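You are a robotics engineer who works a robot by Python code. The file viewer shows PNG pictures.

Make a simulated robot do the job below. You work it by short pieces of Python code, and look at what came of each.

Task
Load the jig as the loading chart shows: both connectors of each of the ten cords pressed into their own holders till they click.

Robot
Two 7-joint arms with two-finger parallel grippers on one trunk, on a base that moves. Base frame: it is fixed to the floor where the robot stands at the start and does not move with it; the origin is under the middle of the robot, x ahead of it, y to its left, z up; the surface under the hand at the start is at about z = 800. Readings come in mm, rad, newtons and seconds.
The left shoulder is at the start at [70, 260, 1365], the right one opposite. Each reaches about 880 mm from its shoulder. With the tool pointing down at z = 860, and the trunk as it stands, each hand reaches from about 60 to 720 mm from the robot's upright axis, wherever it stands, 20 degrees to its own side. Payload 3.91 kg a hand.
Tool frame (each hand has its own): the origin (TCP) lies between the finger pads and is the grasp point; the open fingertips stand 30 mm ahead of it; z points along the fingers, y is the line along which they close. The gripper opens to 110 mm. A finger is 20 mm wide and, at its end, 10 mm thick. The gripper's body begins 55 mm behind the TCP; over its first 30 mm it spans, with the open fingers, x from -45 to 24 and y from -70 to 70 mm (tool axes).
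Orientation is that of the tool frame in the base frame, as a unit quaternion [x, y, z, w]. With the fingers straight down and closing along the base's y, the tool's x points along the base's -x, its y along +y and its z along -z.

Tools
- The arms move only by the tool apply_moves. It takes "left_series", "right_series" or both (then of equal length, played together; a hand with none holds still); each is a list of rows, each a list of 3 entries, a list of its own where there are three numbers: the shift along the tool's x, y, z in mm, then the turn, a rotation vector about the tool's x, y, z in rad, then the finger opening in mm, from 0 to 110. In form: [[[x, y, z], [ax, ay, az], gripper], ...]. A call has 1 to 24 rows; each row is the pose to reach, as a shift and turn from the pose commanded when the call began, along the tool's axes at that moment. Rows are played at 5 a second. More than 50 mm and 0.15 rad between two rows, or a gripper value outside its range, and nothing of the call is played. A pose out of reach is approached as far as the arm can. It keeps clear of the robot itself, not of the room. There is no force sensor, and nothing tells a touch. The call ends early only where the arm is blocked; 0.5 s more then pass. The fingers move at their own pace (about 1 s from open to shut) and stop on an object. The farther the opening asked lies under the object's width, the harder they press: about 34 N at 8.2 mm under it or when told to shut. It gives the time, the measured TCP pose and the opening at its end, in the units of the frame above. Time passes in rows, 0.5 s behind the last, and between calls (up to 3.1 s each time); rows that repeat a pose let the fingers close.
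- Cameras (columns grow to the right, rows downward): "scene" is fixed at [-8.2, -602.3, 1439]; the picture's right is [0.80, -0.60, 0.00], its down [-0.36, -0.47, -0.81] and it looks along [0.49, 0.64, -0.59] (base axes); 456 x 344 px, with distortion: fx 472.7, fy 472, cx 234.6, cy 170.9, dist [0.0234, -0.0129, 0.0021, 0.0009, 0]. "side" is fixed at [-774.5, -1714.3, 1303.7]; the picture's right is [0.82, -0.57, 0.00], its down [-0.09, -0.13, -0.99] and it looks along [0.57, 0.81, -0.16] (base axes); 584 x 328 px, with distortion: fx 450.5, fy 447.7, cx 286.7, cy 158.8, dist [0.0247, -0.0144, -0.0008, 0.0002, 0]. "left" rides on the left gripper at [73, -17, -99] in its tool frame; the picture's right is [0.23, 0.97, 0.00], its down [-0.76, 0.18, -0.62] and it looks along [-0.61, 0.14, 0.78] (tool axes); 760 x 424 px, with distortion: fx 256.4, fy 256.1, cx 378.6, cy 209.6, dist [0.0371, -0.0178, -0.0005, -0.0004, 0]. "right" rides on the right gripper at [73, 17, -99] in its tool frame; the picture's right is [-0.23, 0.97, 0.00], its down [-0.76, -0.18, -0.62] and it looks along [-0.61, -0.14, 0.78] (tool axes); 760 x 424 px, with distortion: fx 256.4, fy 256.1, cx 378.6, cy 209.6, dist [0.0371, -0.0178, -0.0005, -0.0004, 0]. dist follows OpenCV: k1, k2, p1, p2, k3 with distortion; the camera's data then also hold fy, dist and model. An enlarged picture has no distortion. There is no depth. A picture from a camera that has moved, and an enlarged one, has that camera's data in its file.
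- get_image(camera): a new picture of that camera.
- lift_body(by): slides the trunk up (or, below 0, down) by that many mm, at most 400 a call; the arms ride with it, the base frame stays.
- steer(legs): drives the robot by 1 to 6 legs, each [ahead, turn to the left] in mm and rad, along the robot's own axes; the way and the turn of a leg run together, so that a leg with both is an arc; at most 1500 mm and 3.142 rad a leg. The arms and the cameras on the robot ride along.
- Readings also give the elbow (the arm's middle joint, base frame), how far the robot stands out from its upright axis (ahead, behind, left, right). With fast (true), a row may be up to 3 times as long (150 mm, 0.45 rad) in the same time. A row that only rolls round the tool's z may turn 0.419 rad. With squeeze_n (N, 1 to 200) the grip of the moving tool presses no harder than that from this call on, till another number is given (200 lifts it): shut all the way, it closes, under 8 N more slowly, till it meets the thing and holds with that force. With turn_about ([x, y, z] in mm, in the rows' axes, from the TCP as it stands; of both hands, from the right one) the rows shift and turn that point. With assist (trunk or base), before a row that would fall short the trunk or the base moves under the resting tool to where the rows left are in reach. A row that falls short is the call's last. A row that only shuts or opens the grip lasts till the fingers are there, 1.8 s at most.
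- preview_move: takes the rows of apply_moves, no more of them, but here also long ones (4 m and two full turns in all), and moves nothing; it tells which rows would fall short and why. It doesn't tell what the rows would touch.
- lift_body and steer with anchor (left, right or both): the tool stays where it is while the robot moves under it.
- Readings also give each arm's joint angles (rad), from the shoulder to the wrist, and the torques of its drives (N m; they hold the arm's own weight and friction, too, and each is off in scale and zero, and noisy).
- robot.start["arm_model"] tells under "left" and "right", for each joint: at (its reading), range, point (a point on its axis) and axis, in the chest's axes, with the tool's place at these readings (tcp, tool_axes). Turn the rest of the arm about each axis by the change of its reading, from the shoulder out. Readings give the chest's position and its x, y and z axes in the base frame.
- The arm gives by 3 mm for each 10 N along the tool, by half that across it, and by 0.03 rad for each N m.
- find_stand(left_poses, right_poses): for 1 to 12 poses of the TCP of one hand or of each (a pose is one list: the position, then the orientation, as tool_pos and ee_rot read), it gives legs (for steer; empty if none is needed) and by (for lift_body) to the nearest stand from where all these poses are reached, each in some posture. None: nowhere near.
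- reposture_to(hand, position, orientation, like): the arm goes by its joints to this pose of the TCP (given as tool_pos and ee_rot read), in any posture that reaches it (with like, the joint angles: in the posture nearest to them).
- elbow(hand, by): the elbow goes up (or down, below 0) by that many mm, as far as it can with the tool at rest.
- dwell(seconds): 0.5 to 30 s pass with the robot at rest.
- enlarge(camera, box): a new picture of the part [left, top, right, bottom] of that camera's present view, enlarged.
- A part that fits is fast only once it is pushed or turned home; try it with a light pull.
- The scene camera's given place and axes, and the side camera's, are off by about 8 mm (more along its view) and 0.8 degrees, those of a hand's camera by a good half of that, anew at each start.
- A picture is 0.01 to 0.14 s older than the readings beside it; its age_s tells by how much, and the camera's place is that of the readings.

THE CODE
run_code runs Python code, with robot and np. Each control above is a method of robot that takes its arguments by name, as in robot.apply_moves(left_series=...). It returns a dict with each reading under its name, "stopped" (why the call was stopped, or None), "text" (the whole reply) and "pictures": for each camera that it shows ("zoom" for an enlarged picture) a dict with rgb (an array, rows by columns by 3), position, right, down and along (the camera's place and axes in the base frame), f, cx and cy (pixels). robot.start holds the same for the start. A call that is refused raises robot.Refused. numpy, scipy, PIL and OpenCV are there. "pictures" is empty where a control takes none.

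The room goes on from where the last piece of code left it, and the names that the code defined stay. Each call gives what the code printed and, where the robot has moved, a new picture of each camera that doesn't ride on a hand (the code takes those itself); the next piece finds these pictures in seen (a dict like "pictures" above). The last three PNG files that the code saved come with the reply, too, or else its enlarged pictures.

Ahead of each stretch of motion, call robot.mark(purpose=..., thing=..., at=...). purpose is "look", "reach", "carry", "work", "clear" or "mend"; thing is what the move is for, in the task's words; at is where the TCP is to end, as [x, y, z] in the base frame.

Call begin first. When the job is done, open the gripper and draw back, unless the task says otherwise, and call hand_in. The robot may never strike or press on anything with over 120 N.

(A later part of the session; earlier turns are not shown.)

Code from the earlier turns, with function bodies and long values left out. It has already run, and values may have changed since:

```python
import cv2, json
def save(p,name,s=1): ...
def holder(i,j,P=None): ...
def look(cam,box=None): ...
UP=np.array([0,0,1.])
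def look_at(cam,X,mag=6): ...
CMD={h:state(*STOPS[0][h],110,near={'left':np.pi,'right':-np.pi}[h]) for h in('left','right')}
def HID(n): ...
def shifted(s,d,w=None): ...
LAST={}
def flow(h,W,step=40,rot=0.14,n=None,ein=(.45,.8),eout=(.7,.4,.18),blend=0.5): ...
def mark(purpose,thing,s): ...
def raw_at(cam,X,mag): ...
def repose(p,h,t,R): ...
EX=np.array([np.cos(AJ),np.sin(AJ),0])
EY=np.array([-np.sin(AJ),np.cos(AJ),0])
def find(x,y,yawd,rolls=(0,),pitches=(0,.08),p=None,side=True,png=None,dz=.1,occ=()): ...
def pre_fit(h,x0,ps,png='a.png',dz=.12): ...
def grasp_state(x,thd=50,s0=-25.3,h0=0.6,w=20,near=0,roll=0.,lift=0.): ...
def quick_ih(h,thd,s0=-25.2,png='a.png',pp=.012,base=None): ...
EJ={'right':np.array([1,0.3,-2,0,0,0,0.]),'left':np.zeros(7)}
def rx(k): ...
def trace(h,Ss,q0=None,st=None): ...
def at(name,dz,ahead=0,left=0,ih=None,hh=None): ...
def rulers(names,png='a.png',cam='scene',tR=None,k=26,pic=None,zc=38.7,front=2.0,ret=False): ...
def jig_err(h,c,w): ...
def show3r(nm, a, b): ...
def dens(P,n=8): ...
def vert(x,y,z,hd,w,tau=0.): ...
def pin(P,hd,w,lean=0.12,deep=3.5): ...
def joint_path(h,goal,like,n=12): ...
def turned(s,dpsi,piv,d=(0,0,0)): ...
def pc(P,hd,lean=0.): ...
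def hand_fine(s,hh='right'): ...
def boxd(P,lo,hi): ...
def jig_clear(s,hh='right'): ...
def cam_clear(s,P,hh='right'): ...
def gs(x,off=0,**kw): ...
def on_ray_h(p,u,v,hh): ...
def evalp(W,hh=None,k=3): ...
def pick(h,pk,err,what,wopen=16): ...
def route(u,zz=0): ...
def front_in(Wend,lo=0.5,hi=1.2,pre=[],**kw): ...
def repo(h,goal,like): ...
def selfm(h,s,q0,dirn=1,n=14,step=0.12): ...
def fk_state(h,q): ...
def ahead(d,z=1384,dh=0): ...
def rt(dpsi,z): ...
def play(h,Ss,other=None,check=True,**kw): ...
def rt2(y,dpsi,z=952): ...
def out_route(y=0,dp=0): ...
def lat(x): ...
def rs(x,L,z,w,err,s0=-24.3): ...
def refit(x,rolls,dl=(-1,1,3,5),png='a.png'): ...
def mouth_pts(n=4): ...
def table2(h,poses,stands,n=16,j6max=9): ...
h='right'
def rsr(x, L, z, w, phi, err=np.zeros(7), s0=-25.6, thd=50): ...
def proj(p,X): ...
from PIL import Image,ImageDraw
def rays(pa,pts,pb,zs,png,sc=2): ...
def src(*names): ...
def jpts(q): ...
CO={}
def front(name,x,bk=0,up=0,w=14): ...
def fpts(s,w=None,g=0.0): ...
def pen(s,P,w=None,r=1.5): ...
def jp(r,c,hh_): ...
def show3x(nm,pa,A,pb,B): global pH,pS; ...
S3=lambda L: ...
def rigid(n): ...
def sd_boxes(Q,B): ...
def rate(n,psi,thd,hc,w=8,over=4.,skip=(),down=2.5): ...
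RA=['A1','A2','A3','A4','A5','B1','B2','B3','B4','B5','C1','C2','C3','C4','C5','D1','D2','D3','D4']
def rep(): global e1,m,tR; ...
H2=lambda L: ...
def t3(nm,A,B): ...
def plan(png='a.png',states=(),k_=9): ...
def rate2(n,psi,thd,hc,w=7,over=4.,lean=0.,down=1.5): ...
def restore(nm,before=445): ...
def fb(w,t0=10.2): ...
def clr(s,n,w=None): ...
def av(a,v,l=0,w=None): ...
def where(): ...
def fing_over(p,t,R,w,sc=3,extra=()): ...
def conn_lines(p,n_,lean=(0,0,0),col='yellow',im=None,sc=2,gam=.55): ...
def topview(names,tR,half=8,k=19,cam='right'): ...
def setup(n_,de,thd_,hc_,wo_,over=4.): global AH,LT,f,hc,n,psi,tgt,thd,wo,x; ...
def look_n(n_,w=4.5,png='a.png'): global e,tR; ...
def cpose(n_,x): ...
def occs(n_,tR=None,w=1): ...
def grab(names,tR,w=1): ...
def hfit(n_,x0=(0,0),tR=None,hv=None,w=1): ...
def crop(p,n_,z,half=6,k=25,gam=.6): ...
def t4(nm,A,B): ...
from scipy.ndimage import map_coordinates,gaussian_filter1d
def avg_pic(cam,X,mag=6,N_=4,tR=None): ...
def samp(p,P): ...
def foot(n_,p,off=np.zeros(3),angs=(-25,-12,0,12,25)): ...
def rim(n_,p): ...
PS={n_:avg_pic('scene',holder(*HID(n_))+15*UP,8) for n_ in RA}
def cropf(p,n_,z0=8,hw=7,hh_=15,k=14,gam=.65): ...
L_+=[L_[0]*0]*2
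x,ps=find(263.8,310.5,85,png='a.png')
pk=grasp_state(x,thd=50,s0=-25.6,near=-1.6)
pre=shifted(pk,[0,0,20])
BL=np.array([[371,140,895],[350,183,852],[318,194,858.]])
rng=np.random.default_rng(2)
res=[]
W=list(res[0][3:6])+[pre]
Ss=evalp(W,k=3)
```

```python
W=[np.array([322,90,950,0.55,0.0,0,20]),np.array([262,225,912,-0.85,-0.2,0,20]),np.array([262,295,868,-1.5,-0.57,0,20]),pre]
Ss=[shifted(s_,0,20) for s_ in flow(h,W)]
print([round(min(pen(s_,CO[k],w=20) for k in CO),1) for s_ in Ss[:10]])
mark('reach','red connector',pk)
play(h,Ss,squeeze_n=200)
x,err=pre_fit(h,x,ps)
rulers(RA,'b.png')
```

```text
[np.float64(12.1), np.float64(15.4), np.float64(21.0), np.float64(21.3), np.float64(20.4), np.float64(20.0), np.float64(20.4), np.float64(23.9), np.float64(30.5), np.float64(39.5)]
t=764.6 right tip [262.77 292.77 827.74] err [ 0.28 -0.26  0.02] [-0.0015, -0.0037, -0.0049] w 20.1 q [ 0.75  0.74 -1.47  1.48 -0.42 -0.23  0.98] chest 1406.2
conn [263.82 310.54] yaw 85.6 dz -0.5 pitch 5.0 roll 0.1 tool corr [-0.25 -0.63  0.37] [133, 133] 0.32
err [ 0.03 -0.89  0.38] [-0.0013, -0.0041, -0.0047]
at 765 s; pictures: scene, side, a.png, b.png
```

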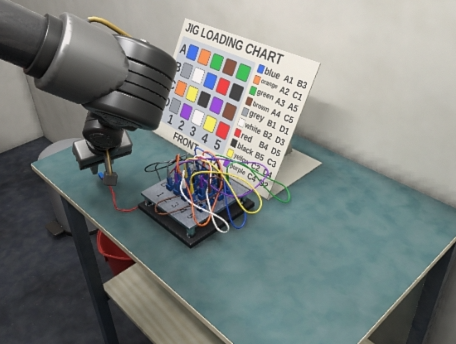

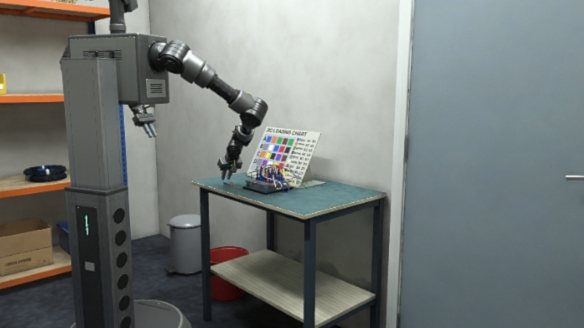

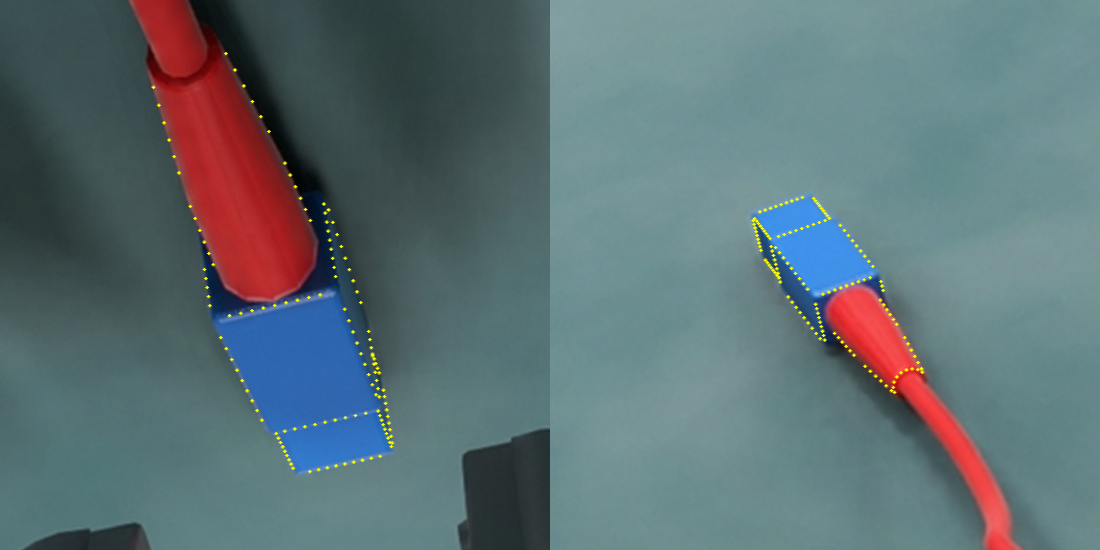

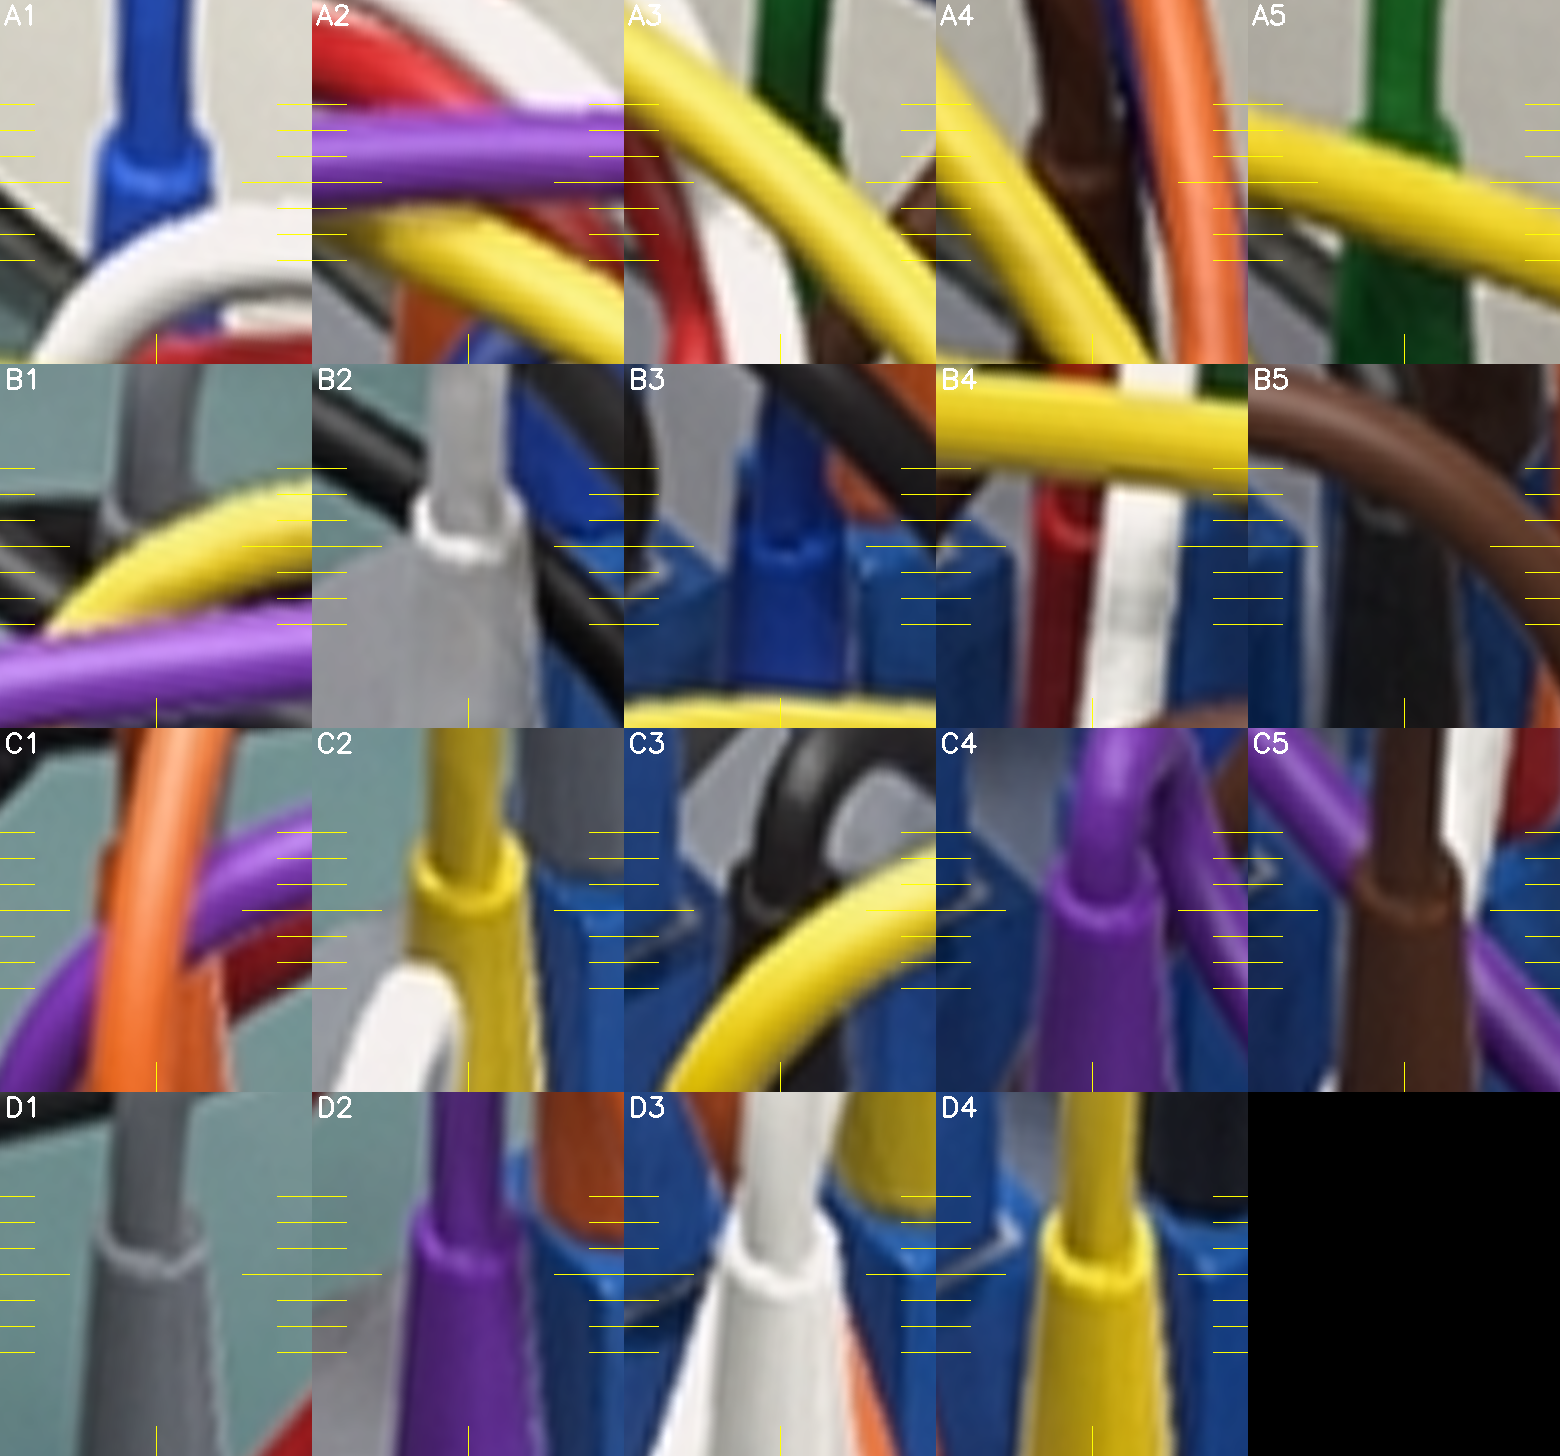

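```python
for n in ['pick','grasp_state','quick_ih','flow','play','evalp','at','ins_cmd','hover_fit','enter','press','pull','slide_off','jig_err','force','mark']:
    try:
        src(n)
    except Exception as e:
        print(n,'ERR',e)
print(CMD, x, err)
```

```text
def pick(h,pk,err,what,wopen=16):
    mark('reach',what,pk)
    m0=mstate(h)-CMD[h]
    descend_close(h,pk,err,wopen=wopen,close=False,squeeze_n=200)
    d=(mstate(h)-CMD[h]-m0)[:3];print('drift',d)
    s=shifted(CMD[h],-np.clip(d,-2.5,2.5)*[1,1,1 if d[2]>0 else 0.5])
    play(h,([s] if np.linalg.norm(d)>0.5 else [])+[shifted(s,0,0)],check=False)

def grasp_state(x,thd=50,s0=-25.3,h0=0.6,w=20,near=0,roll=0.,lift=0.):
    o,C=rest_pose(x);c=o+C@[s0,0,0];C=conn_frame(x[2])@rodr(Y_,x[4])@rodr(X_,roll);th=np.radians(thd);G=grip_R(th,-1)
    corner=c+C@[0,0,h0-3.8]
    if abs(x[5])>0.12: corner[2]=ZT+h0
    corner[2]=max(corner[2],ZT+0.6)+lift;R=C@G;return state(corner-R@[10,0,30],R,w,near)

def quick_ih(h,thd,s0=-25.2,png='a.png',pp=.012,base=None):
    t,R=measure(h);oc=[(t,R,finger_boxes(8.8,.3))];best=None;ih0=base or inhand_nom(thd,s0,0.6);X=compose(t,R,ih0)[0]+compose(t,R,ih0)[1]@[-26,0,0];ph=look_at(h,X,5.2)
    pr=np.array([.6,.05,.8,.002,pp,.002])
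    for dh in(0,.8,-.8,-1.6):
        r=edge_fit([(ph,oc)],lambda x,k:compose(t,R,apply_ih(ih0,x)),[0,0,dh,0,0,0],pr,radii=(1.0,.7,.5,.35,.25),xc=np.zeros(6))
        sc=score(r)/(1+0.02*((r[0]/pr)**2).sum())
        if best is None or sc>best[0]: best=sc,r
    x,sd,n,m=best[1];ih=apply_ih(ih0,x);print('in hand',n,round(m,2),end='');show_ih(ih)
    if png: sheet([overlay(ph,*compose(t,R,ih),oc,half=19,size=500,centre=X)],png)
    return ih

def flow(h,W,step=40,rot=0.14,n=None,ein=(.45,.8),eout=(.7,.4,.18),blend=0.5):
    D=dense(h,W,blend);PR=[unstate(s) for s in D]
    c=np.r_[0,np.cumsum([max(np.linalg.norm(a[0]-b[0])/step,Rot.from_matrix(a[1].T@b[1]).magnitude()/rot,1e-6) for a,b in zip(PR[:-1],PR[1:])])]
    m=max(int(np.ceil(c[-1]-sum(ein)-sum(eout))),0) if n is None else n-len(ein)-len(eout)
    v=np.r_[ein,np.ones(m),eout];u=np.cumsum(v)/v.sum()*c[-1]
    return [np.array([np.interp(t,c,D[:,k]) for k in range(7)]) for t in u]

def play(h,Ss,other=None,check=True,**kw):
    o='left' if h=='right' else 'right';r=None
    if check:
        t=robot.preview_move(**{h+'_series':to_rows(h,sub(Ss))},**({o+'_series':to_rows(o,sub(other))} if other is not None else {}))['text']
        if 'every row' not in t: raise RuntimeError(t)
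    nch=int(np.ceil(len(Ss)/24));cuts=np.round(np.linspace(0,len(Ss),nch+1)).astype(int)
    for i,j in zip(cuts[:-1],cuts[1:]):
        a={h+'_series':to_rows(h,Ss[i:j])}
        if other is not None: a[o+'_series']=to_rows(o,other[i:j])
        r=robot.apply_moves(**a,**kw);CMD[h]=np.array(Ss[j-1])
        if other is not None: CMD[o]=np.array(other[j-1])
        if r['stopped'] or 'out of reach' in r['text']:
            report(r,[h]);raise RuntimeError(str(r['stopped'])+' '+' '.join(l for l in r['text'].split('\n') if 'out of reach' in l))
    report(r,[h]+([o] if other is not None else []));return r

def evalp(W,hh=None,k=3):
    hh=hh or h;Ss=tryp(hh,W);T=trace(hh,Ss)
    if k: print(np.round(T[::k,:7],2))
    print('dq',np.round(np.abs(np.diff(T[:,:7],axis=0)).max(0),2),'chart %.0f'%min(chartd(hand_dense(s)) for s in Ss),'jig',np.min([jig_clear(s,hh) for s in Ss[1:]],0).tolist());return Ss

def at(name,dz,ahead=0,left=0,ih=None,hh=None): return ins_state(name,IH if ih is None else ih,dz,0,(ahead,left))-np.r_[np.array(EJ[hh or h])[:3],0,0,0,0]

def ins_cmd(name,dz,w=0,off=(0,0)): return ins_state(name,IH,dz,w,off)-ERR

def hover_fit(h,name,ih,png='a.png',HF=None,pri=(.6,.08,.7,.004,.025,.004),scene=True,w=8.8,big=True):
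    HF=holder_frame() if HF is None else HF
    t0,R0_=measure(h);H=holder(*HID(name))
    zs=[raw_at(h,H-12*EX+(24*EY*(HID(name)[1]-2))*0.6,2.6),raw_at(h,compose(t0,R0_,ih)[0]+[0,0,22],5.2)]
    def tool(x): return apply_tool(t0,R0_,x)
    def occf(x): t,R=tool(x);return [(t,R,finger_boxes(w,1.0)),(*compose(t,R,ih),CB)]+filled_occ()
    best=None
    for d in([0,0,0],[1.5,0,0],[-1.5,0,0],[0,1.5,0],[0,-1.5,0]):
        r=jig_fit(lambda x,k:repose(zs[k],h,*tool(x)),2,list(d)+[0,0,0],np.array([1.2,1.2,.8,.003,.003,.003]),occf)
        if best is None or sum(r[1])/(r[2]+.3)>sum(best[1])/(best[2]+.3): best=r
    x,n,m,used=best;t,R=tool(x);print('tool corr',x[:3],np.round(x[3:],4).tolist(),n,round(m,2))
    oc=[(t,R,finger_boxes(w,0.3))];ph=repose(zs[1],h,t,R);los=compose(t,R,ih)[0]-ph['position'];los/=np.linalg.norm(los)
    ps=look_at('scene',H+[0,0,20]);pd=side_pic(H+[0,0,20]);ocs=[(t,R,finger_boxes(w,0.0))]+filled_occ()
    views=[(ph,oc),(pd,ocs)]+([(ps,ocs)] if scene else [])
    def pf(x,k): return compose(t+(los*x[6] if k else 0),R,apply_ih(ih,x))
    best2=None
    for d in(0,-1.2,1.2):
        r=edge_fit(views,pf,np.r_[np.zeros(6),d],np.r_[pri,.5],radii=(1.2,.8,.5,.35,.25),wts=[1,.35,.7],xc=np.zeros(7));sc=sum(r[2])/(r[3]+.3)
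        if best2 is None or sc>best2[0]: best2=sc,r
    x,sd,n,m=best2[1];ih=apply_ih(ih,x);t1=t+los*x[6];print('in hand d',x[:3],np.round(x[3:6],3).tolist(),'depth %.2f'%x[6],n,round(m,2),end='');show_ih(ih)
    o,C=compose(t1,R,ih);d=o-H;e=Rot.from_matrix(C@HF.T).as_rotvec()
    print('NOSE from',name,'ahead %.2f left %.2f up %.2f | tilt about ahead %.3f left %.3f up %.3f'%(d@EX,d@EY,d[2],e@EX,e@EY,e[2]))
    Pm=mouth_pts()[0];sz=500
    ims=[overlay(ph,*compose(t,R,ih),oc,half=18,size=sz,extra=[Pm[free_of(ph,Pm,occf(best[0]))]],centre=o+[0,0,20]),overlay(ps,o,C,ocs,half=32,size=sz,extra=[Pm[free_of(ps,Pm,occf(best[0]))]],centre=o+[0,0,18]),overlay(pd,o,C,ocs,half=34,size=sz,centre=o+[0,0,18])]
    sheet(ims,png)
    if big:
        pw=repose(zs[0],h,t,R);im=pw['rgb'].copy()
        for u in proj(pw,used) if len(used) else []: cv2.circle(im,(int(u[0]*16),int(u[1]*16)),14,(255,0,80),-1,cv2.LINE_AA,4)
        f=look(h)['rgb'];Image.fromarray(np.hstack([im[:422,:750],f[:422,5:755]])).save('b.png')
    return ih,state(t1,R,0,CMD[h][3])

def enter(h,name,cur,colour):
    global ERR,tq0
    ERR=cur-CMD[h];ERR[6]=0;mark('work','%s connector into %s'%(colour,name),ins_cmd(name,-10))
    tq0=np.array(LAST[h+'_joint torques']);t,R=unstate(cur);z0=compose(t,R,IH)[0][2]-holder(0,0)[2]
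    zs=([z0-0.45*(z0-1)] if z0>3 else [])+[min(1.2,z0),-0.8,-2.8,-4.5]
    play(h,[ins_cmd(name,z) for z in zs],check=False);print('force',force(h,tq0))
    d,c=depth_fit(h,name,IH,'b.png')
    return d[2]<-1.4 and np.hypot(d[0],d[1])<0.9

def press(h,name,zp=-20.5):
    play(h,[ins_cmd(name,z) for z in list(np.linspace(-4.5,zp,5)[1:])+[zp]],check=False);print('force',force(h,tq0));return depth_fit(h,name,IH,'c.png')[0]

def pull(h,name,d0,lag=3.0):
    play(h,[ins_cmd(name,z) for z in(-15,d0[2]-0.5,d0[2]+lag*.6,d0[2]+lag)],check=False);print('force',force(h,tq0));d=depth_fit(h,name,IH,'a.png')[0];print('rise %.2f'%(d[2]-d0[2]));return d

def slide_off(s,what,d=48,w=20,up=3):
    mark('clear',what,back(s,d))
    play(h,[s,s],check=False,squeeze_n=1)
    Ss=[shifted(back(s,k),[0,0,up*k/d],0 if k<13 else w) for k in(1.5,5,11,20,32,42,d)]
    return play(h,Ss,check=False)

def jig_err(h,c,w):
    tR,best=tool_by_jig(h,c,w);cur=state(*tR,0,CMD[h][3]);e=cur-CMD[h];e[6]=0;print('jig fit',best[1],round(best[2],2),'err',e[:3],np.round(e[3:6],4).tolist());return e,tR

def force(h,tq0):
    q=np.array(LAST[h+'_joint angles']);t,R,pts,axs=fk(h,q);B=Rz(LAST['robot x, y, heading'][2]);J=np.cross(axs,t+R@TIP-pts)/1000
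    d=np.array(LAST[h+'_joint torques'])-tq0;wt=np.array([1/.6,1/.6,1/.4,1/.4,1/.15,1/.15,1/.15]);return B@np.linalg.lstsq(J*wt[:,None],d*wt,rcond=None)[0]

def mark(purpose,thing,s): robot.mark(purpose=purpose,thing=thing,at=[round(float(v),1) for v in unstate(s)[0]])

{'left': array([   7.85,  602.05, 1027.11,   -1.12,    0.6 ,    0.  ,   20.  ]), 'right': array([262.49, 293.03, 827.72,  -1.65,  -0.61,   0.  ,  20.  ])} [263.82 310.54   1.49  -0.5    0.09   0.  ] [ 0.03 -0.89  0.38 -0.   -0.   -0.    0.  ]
at 765 s; pictures: none, as the robot has not moved
```

```python
pk=grasp_state(x,thd=50,s0=-25.6,near=-1.6);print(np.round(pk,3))
src('descend_close');src('tryp');src('dense');src('look');src('save')
Image.fromarray(cv2.resize(look('scene')['rgb'],None,fx=3,fy=3,interpolation=cv2.INTER_CUBIC)).save('a.png')
Image.fromarray(cv2.resize(look('right')['rgb'],None,fx=2,fy=2,interpolation=cv2.INTER_CUBIC)).save('b.png')
print(np.round(at('D5',35),2))
for k in CO: print(k, np.round(np.array(CO[k]),1).tolist() if k.startswith('red') else '')
```

```text
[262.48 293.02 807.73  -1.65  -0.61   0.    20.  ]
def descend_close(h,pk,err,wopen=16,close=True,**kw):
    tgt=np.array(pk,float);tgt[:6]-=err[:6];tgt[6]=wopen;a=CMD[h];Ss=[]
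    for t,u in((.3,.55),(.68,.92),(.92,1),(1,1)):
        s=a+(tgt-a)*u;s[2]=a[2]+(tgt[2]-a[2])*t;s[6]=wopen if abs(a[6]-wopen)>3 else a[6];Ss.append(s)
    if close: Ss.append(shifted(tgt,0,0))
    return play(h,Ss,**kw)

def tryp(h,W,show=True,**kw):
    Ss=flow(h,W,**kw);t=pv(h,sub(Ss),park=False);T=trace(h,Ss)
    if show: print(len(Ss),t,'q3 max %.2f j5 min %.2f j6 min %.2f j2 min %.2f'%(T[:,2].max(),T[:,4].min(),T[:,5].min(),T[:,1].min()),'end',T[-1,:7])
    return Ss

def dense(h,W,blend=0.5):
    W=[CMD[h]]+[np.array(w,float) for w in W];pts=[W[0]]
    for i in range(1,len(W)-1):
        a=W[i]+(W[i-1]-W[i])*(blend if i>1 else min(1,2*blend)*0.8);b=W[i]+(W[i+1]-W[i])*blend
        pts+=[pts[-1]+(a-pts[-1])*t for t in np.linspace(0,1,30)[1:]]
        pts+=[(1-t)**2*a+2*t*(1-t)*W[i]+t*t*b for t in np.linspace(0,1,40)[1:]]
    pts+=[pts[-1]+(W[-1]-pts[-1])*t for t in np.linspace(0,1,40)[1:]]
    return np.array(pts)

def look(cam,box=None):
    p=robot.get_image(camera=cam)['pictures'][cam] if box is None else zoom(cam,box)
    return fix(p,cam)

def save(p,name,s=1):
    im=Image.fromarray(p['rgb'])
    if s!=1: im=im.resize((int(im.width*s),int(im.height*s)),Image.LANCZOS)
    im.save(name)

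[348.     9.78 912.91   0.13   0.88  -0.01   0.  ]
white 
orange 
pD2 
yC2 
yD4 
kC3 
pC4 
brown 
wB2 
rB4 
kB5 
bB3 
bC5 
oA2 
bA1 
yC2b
at 765 s; pictures: a.png, b.png
```

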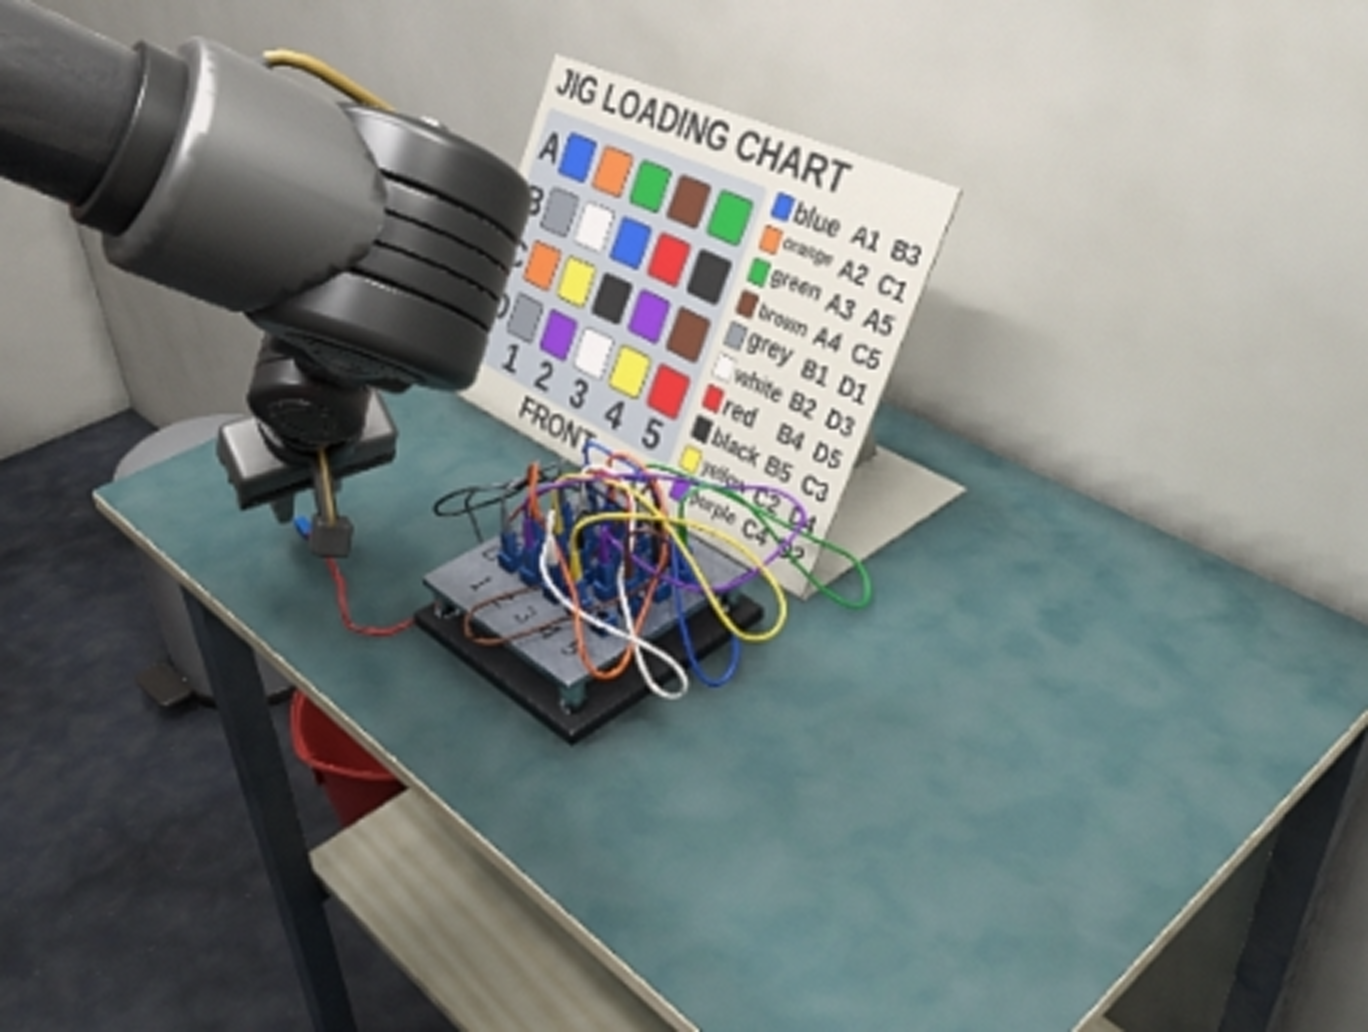

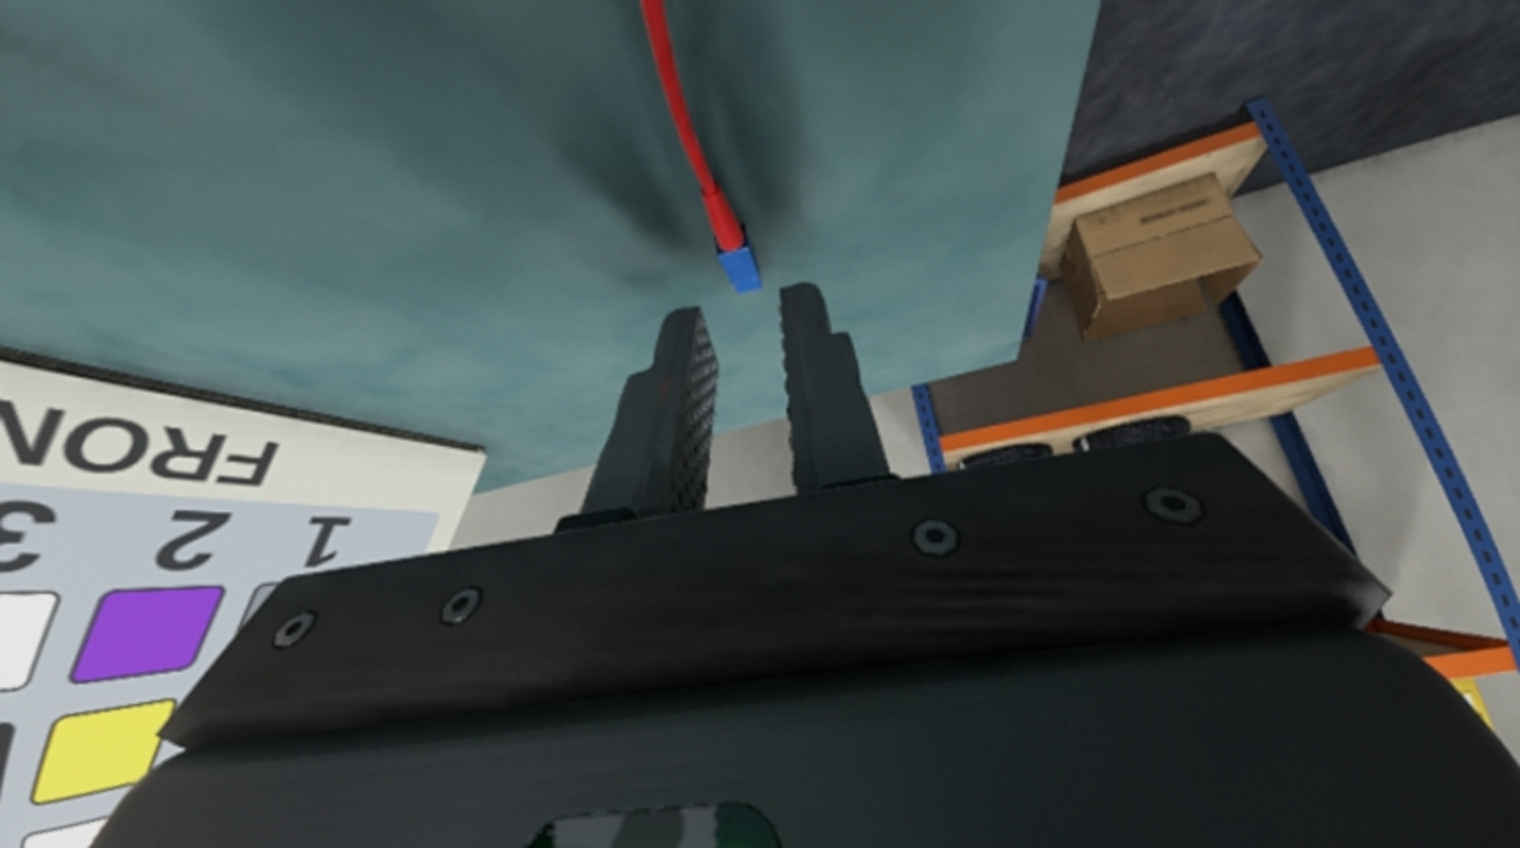

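```python
pick(h,pk,err,'red connector')
IH=quick_ih(h,50,s0=-25.6)
```

```text
t=765.7 right tip [262.77 295.82 808.74] err [0.32 1.9  1.39] [-0.0041, 0.002, -0.0061] w 15.8 q [ 0.73  0.7  -1.47  1.41 -0.4  -0.21  0.95] chest 1406.2
drift [0.04 2.16 1.38]
t=766.6 right tip [262.03 292.19 807.09] err [-0.38  0.44  1.12] [-0.0026, 0.0015, -0.0071] w 7.9 q [ 0.73  0.7  -1.47  1.41 -0.4  -0.21  0.95] chest 1406.2
in hand [50] 0.26 slant 50.85 deg, finger corner s -26.88 h 0.86, nose y 0.05, yaw 0.15 roll 0.01
at 767 s; pictures: scene, side, a.png
```

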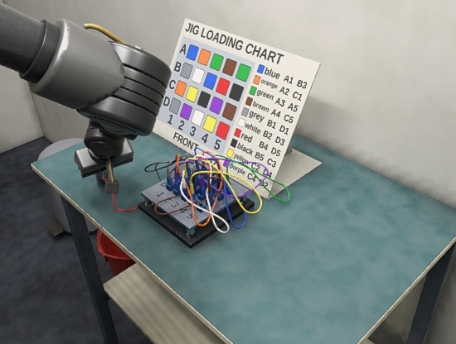

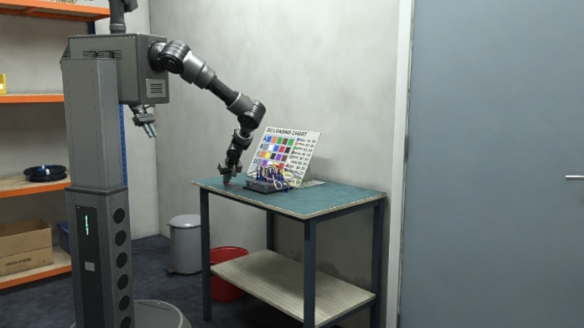

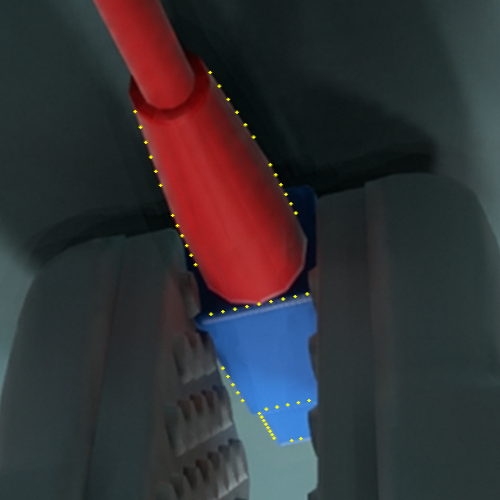

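```python
save(look_at('scene',np.array([340,170,850.]),4.0),'a.png') if False else None
src('look_at')
p=look('scene',[95,135,235,235]);save(p,'a.png')
p=look('side',[215,160,305,205]);save(p,'b.png')
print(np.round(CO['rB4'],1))
print(np.round(at('D5',35),2), EJ)
W=[[255,270,860,-1.5,-0.5,0,0],[235,190,935,-0.85,-0.1,0,0],[240,140,950,-0.35,0.25,0,0]]
Ss=evalp(W)
```

```text
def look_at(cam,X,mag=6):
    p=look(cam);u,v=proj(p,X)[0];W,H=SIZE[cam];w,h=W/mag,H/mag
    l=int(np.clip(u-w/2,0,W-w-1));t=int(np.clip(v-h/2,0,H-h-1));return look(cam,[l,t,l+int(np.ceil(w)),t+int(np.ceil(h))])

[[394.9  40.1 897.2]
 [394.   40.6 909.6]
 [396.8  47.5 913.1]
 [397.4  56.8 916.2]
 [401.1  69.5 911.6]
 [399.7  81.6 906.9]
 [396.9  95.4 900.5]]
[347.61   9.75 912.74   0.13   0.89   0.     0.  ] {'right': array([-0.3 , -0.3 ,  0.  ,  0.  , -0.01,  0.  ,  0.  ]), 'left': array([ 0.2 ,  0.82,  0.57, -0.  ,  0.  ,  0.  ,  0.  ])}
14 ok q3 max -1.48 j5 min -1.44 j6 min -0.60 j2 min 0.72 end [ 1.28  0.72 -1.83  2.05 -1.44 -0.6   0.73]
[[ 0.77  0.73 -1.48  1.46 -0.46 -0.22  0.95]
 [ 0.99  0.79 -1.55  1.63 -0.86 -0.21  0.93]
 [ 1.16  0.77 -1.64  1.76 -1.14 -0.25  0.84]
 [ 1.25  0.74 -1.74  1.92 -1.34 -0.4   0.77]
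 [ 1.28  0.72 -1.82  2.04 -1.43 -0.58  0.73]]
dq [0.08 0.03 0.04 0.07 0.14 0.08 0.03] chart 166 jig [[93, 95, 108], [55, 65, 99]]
at 767 s; pictures: scene, side, a.png, b.png
```

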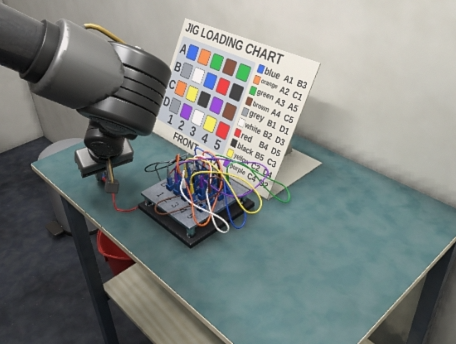

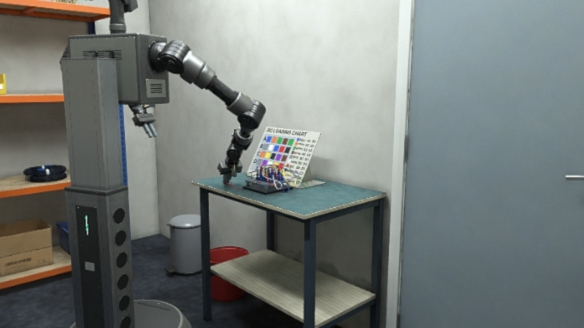

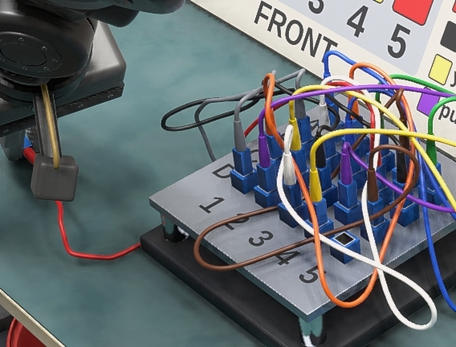

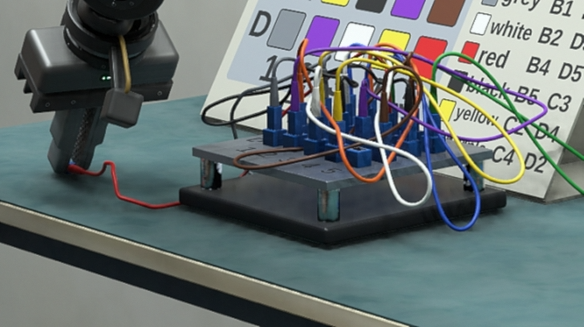

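```python
W=[[252,280,860,-1.5,-0.55,0,0],[205,215,925,-0.85,-0.2,0,0],[200,130,955,-0.15,0.15,0,0]]
Ss=evalp(W)
mark('carry','red connector',at('D5',36))
play(h,Ss)
p=look('scene',[95,115,235,235]);save(p,'a.png',1.6)
p=look('side',[205,140,305,200]);save(p,'b.png',1.4)
save(look('right'),'c.png',1.6)
```

```text
15 ok q3 max -1.48 j5 min -1.39 j6 min -0.58 j2 min 0.73 end [ 1.26  0.78 -1.83  2.18 -1.39 -0.58  0.55]
[[ 0.76  0.73 -1.48  1.46 -0.45 -0.21  0.94]
 [ 0.97  0.79 -1.55  1.65 -0.81 -0.2   0.91]
 [ 1.13  0.77 -1.64  1.79 -1.08 -0.24  0.82]
 [ 1.22  0.75 -1.73  1.96 -1.26 -0.35  0.7 ]
 [ 1.26  0.77 -1.81  2.14 -1.37 -0.53  0.58]]
dq [0.08 0.03 0.03 0.08 0.13 0.07 0.05] chart 167 jig [[97, 97, 108], [54, 69, 96]]
t=769.9 right tip [200.08 131.31 956.01] err [0.08 1.31 1.01] [0.0022, -0.0047, 0.0012] w 7.9 q [ 1.38  0.76 -1.98  2.2  -1.28 -0.55  0.57] chest 1404.3
at 770 s; pictures: scene, side, a.png, b.png, c.png
```

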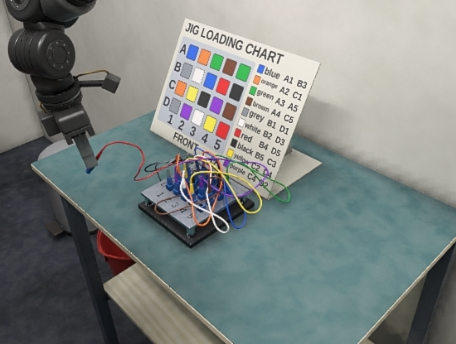

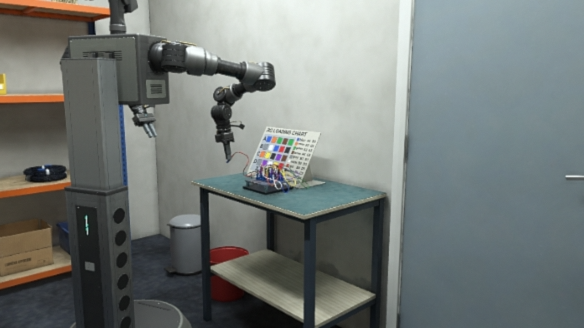

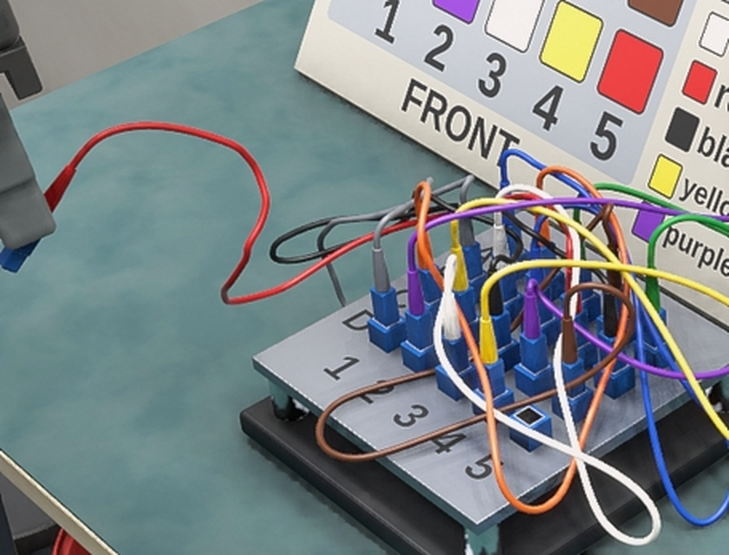

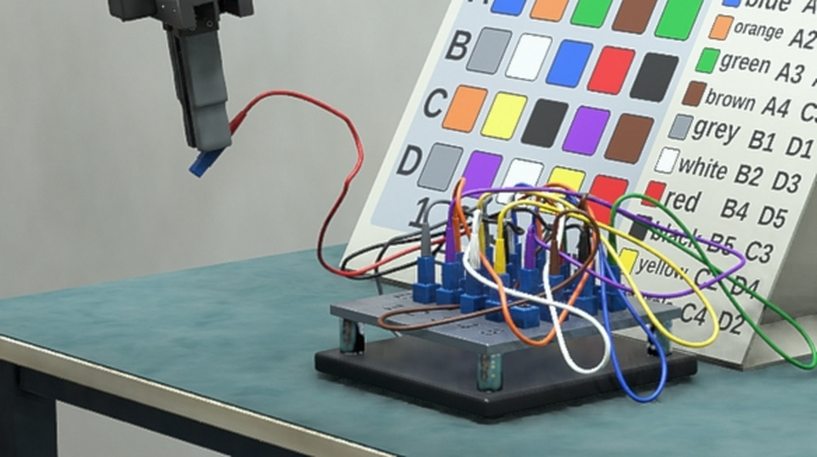

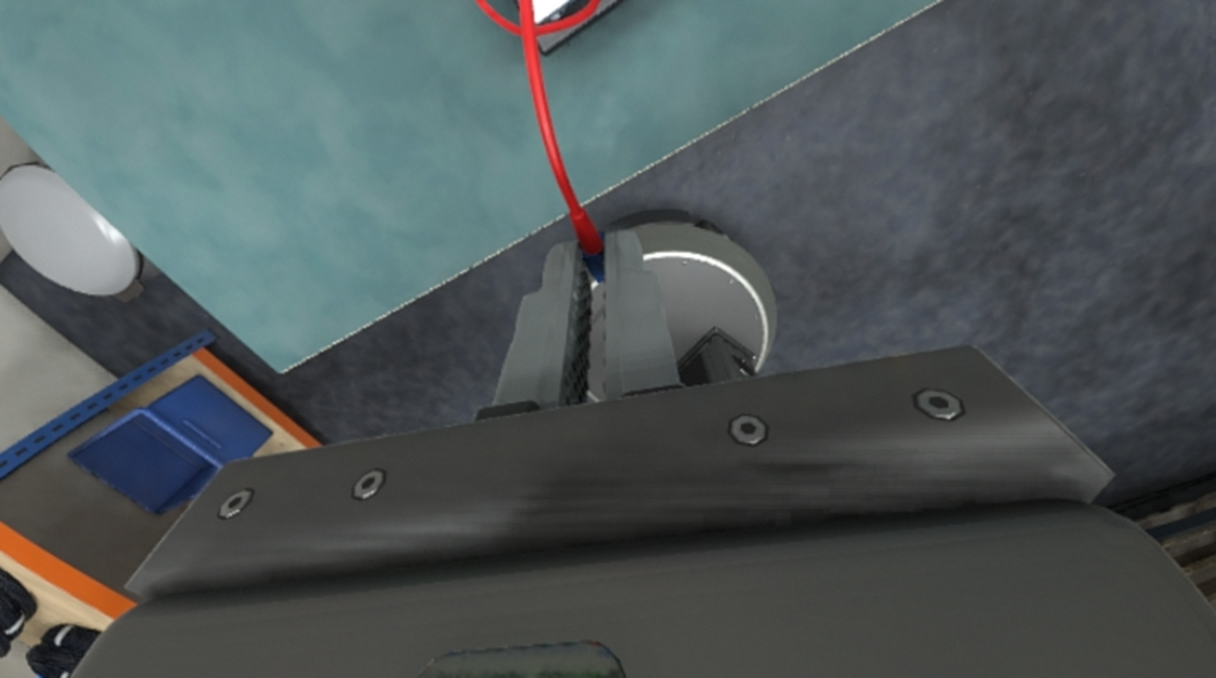

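```python
g=at('D5',38);print(np.round(g,2))
for ps in(0.15,0.35):
    W=[[250,65,955,ps,0.55,0,0],[315,18,935,max(ps*0.7,0.13),0.85,0,0],g]
    Ss=evalp(W)
```

```text
[347.61   9.75 915.74   0.13   0.89   0.     0.  ]
9 ok q3 max -2.00 j5 min -1.32 j6 min -1.25 j2 min 0.76 end [ 1.1   1.04 -2.55  1.92  0.96 -1.09 -1.51]
[[ 1.37  0.76 -2.    2.21 -1.3  -0.63  0.56]
 [ 1.27  0.92 -2.08  2.26 -1.21 -1.12  0.25]
 [ 1.1   1.03 -2.56  2.    1.08 -1.13 -1.65]]
dq [0.12 0.2  0.24 0.12 1.14 0.19 1.1 ] chart 189 jig [[101, 93, 135], [198, 161, 244]]
10 ok q3 max -1.94 j5 min -1.30 j6 min -1.13 j2 min 0.76 end [ 0.69  1.15 -1.94  1.93  0.84 -1.02 -1.72]
[[ 1.37  0.76 -2.    2.21 -1.29 -0.61  0.54]
 [ 1.28  0.94 -2.03  2.28 -1.16 -1.01  0.09]
 [ 0.73  1.23 -1.97  2.11  0.75 -1.01 -1.79]
 [ 0.69  1.15 -1.94  1.93  0.84 -1.02 -1.72]]
dq [0.26 0.2  0.08 0.11 0.95 0.15 0.91] chart 189 jig [[101, 93, 135], [198, 161, 244]]
at 770 s; pictures: scene, side
```

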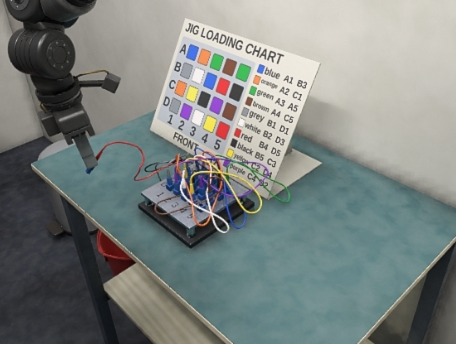

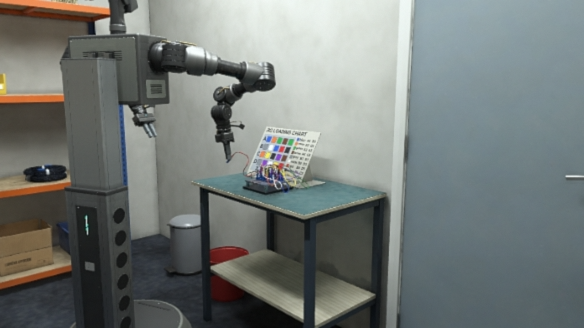

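```python
src('trace')
for W in([[235,85,957,0.4,0.3,0,0],[275,35,950,0.6,0.6,0,0],[320,14,932,0.35,0.85,0,0],g],
         [[240,75,957,0.35,0.2,0,0],[285,25,950,0.55,0.5,0,0],[322,12,932,0.3,0.82,0,0],g],
         [[245,70,957,0.2,0.2,0,0],[295,15,950,0.4,0.45,0,0],[325,10,932,0.3,0.8,0,0],g],
         [[230,90,957,0.5,0.3,0,0],[270,40,950,0.8,0.6,0,0],[318,14,932,0.45,0.85,0,0],g]):
    Ss=evalp(W,k=2)
```

```text
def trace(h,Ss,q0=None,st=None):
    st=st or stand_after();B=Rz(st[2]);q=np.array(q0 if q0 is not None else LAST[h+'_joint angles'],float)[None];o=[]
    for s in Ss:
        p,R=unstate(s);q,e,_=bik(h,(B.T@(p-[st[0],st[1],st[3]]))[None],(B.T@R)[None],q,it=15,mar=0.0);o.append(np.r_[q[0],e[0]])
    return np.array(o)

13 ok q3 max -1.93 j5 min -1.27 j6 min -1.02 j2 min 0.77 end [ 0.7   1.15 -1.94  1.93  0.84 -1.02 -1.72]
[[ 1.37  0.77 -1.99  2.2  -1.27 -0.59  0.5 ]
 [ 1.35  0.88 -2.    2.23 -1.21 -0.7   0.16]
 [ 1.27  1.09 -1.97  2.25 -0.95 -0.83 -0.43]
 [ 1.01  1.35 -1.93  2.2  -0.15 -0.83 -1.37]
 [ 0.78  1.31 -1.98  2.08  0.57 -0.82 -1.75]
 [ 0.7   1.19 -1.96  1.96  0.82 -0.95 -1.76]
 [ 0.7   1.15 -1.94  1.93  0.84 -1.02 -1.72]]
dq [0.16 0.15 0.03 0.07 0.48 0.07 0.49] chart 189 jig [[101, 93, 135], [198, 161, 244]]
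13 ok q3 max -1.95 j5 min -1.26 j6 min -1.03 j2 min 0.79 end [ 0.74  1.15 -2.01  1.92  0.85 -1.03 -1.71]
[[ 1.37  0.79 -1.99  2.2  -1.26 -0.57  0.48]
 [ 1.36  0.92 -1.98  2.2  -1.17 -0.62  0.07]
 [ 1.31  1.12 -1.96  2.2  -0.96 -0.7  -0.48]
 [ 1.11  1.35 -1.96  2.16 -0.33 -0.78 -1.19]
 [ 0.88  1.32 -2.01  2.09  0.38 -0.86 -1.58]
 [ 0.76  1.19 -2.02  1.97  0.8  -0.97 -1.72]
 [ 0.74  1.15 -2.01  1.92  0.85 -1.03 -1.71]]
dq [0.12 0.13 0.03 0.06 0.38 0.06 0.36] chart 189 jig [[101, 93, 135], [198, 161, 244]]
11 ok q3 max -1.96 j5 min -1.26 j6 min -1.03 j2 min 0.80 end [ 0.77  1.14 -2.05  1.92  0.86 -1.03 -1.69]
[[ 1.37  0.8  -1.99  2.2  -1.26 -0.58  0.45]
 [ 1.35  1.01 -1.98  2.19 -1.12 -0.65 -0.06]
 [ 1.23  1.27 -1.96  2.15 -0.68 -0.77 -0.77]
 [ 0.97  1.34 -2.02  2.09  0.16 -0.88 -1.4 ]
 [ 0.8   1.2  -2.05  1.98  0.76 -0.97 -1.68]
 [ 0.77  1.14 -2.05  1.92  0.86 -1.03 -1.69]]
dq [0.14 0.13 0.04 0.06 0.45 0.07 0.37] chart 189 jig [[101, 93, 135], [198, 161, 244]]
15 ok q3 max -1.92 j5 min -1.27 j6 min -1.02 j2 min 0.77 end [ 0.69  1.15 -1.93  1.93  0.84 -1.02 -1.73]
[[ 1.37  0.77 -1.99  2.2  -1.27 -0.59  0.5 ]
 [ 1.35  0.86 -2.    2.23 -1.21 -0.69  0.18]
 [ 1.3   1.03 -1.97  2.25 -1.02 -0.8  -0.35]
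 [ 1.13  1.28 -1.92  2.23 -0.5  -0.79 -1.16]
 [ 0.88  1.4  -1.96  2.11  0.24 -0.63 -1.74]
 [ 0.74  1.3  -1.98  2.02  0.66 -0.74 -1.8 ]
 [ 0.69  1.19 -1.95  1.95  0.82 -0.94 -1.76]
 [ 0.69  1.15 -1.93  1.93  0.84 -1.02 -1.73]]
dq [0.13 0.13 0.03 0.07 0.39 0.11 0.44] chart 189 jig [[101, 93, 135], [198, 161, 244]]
at 770 s; pictures: scene, side
```

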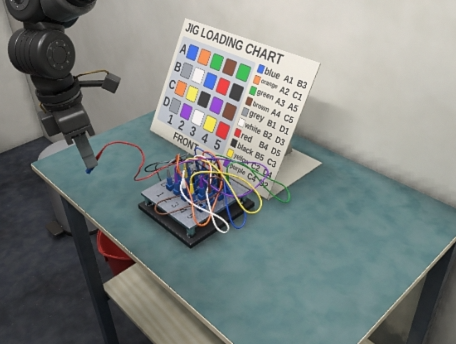

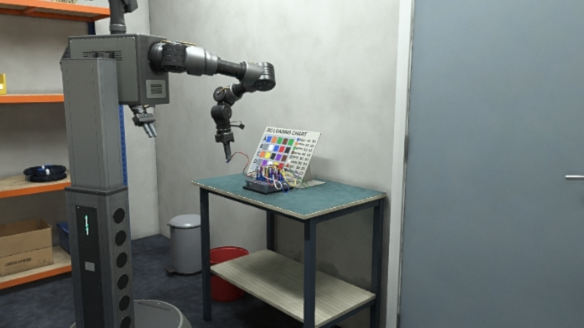

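```python
W=[[240,75,957,0.35,0.2,0,0],[285,25,950,0.55,0.5,0,0],[322,12,932,0.3,0.82,0,0],g]
Ss=flow(h,W,n=17);print(np.abs(np.diff(trace(h,Ss)[:,:7],axis=0)).max(0))
play(h,Ss)
e,tR=jig_err(h,holder(*HID('D4')),8.8)
IH2=quick_ih(h,50,base=IH,png=None)
p=look('scene',[125,125,265,235]);save(p,'a.png',1.8)
p=look('side',[225,150,305,197]);save(p,'b.png',1.4)
save(look('right',[200,0,560,220]),'c.png',1.6)
```

```text
[0.09 0.09 0.02 0.05 0.29 0.05 0.27]
t=773.8 right tip [347.62  10.76 915.1 ] err [ 0.01  1.01 -0.63] [-0.0048, -0.0018, 0.0058] w 7.9 q [ 0.75  1.14 -2.03  1.92  0.85 -1.03 -1.69] chest 1404.7
jig fit [33] 0.17 err [-1.22  0.13 -0.93] [-0.0048, -0.0018, 0.0063]
in hand [51] 0.31 slant 51.09 deg, finger corner s -27.59 h 0.94, nose y -0.04, yaw -0.13 roll 0.02
at 774 s; pictures: scene, side, a.png, b.png, c.png
```

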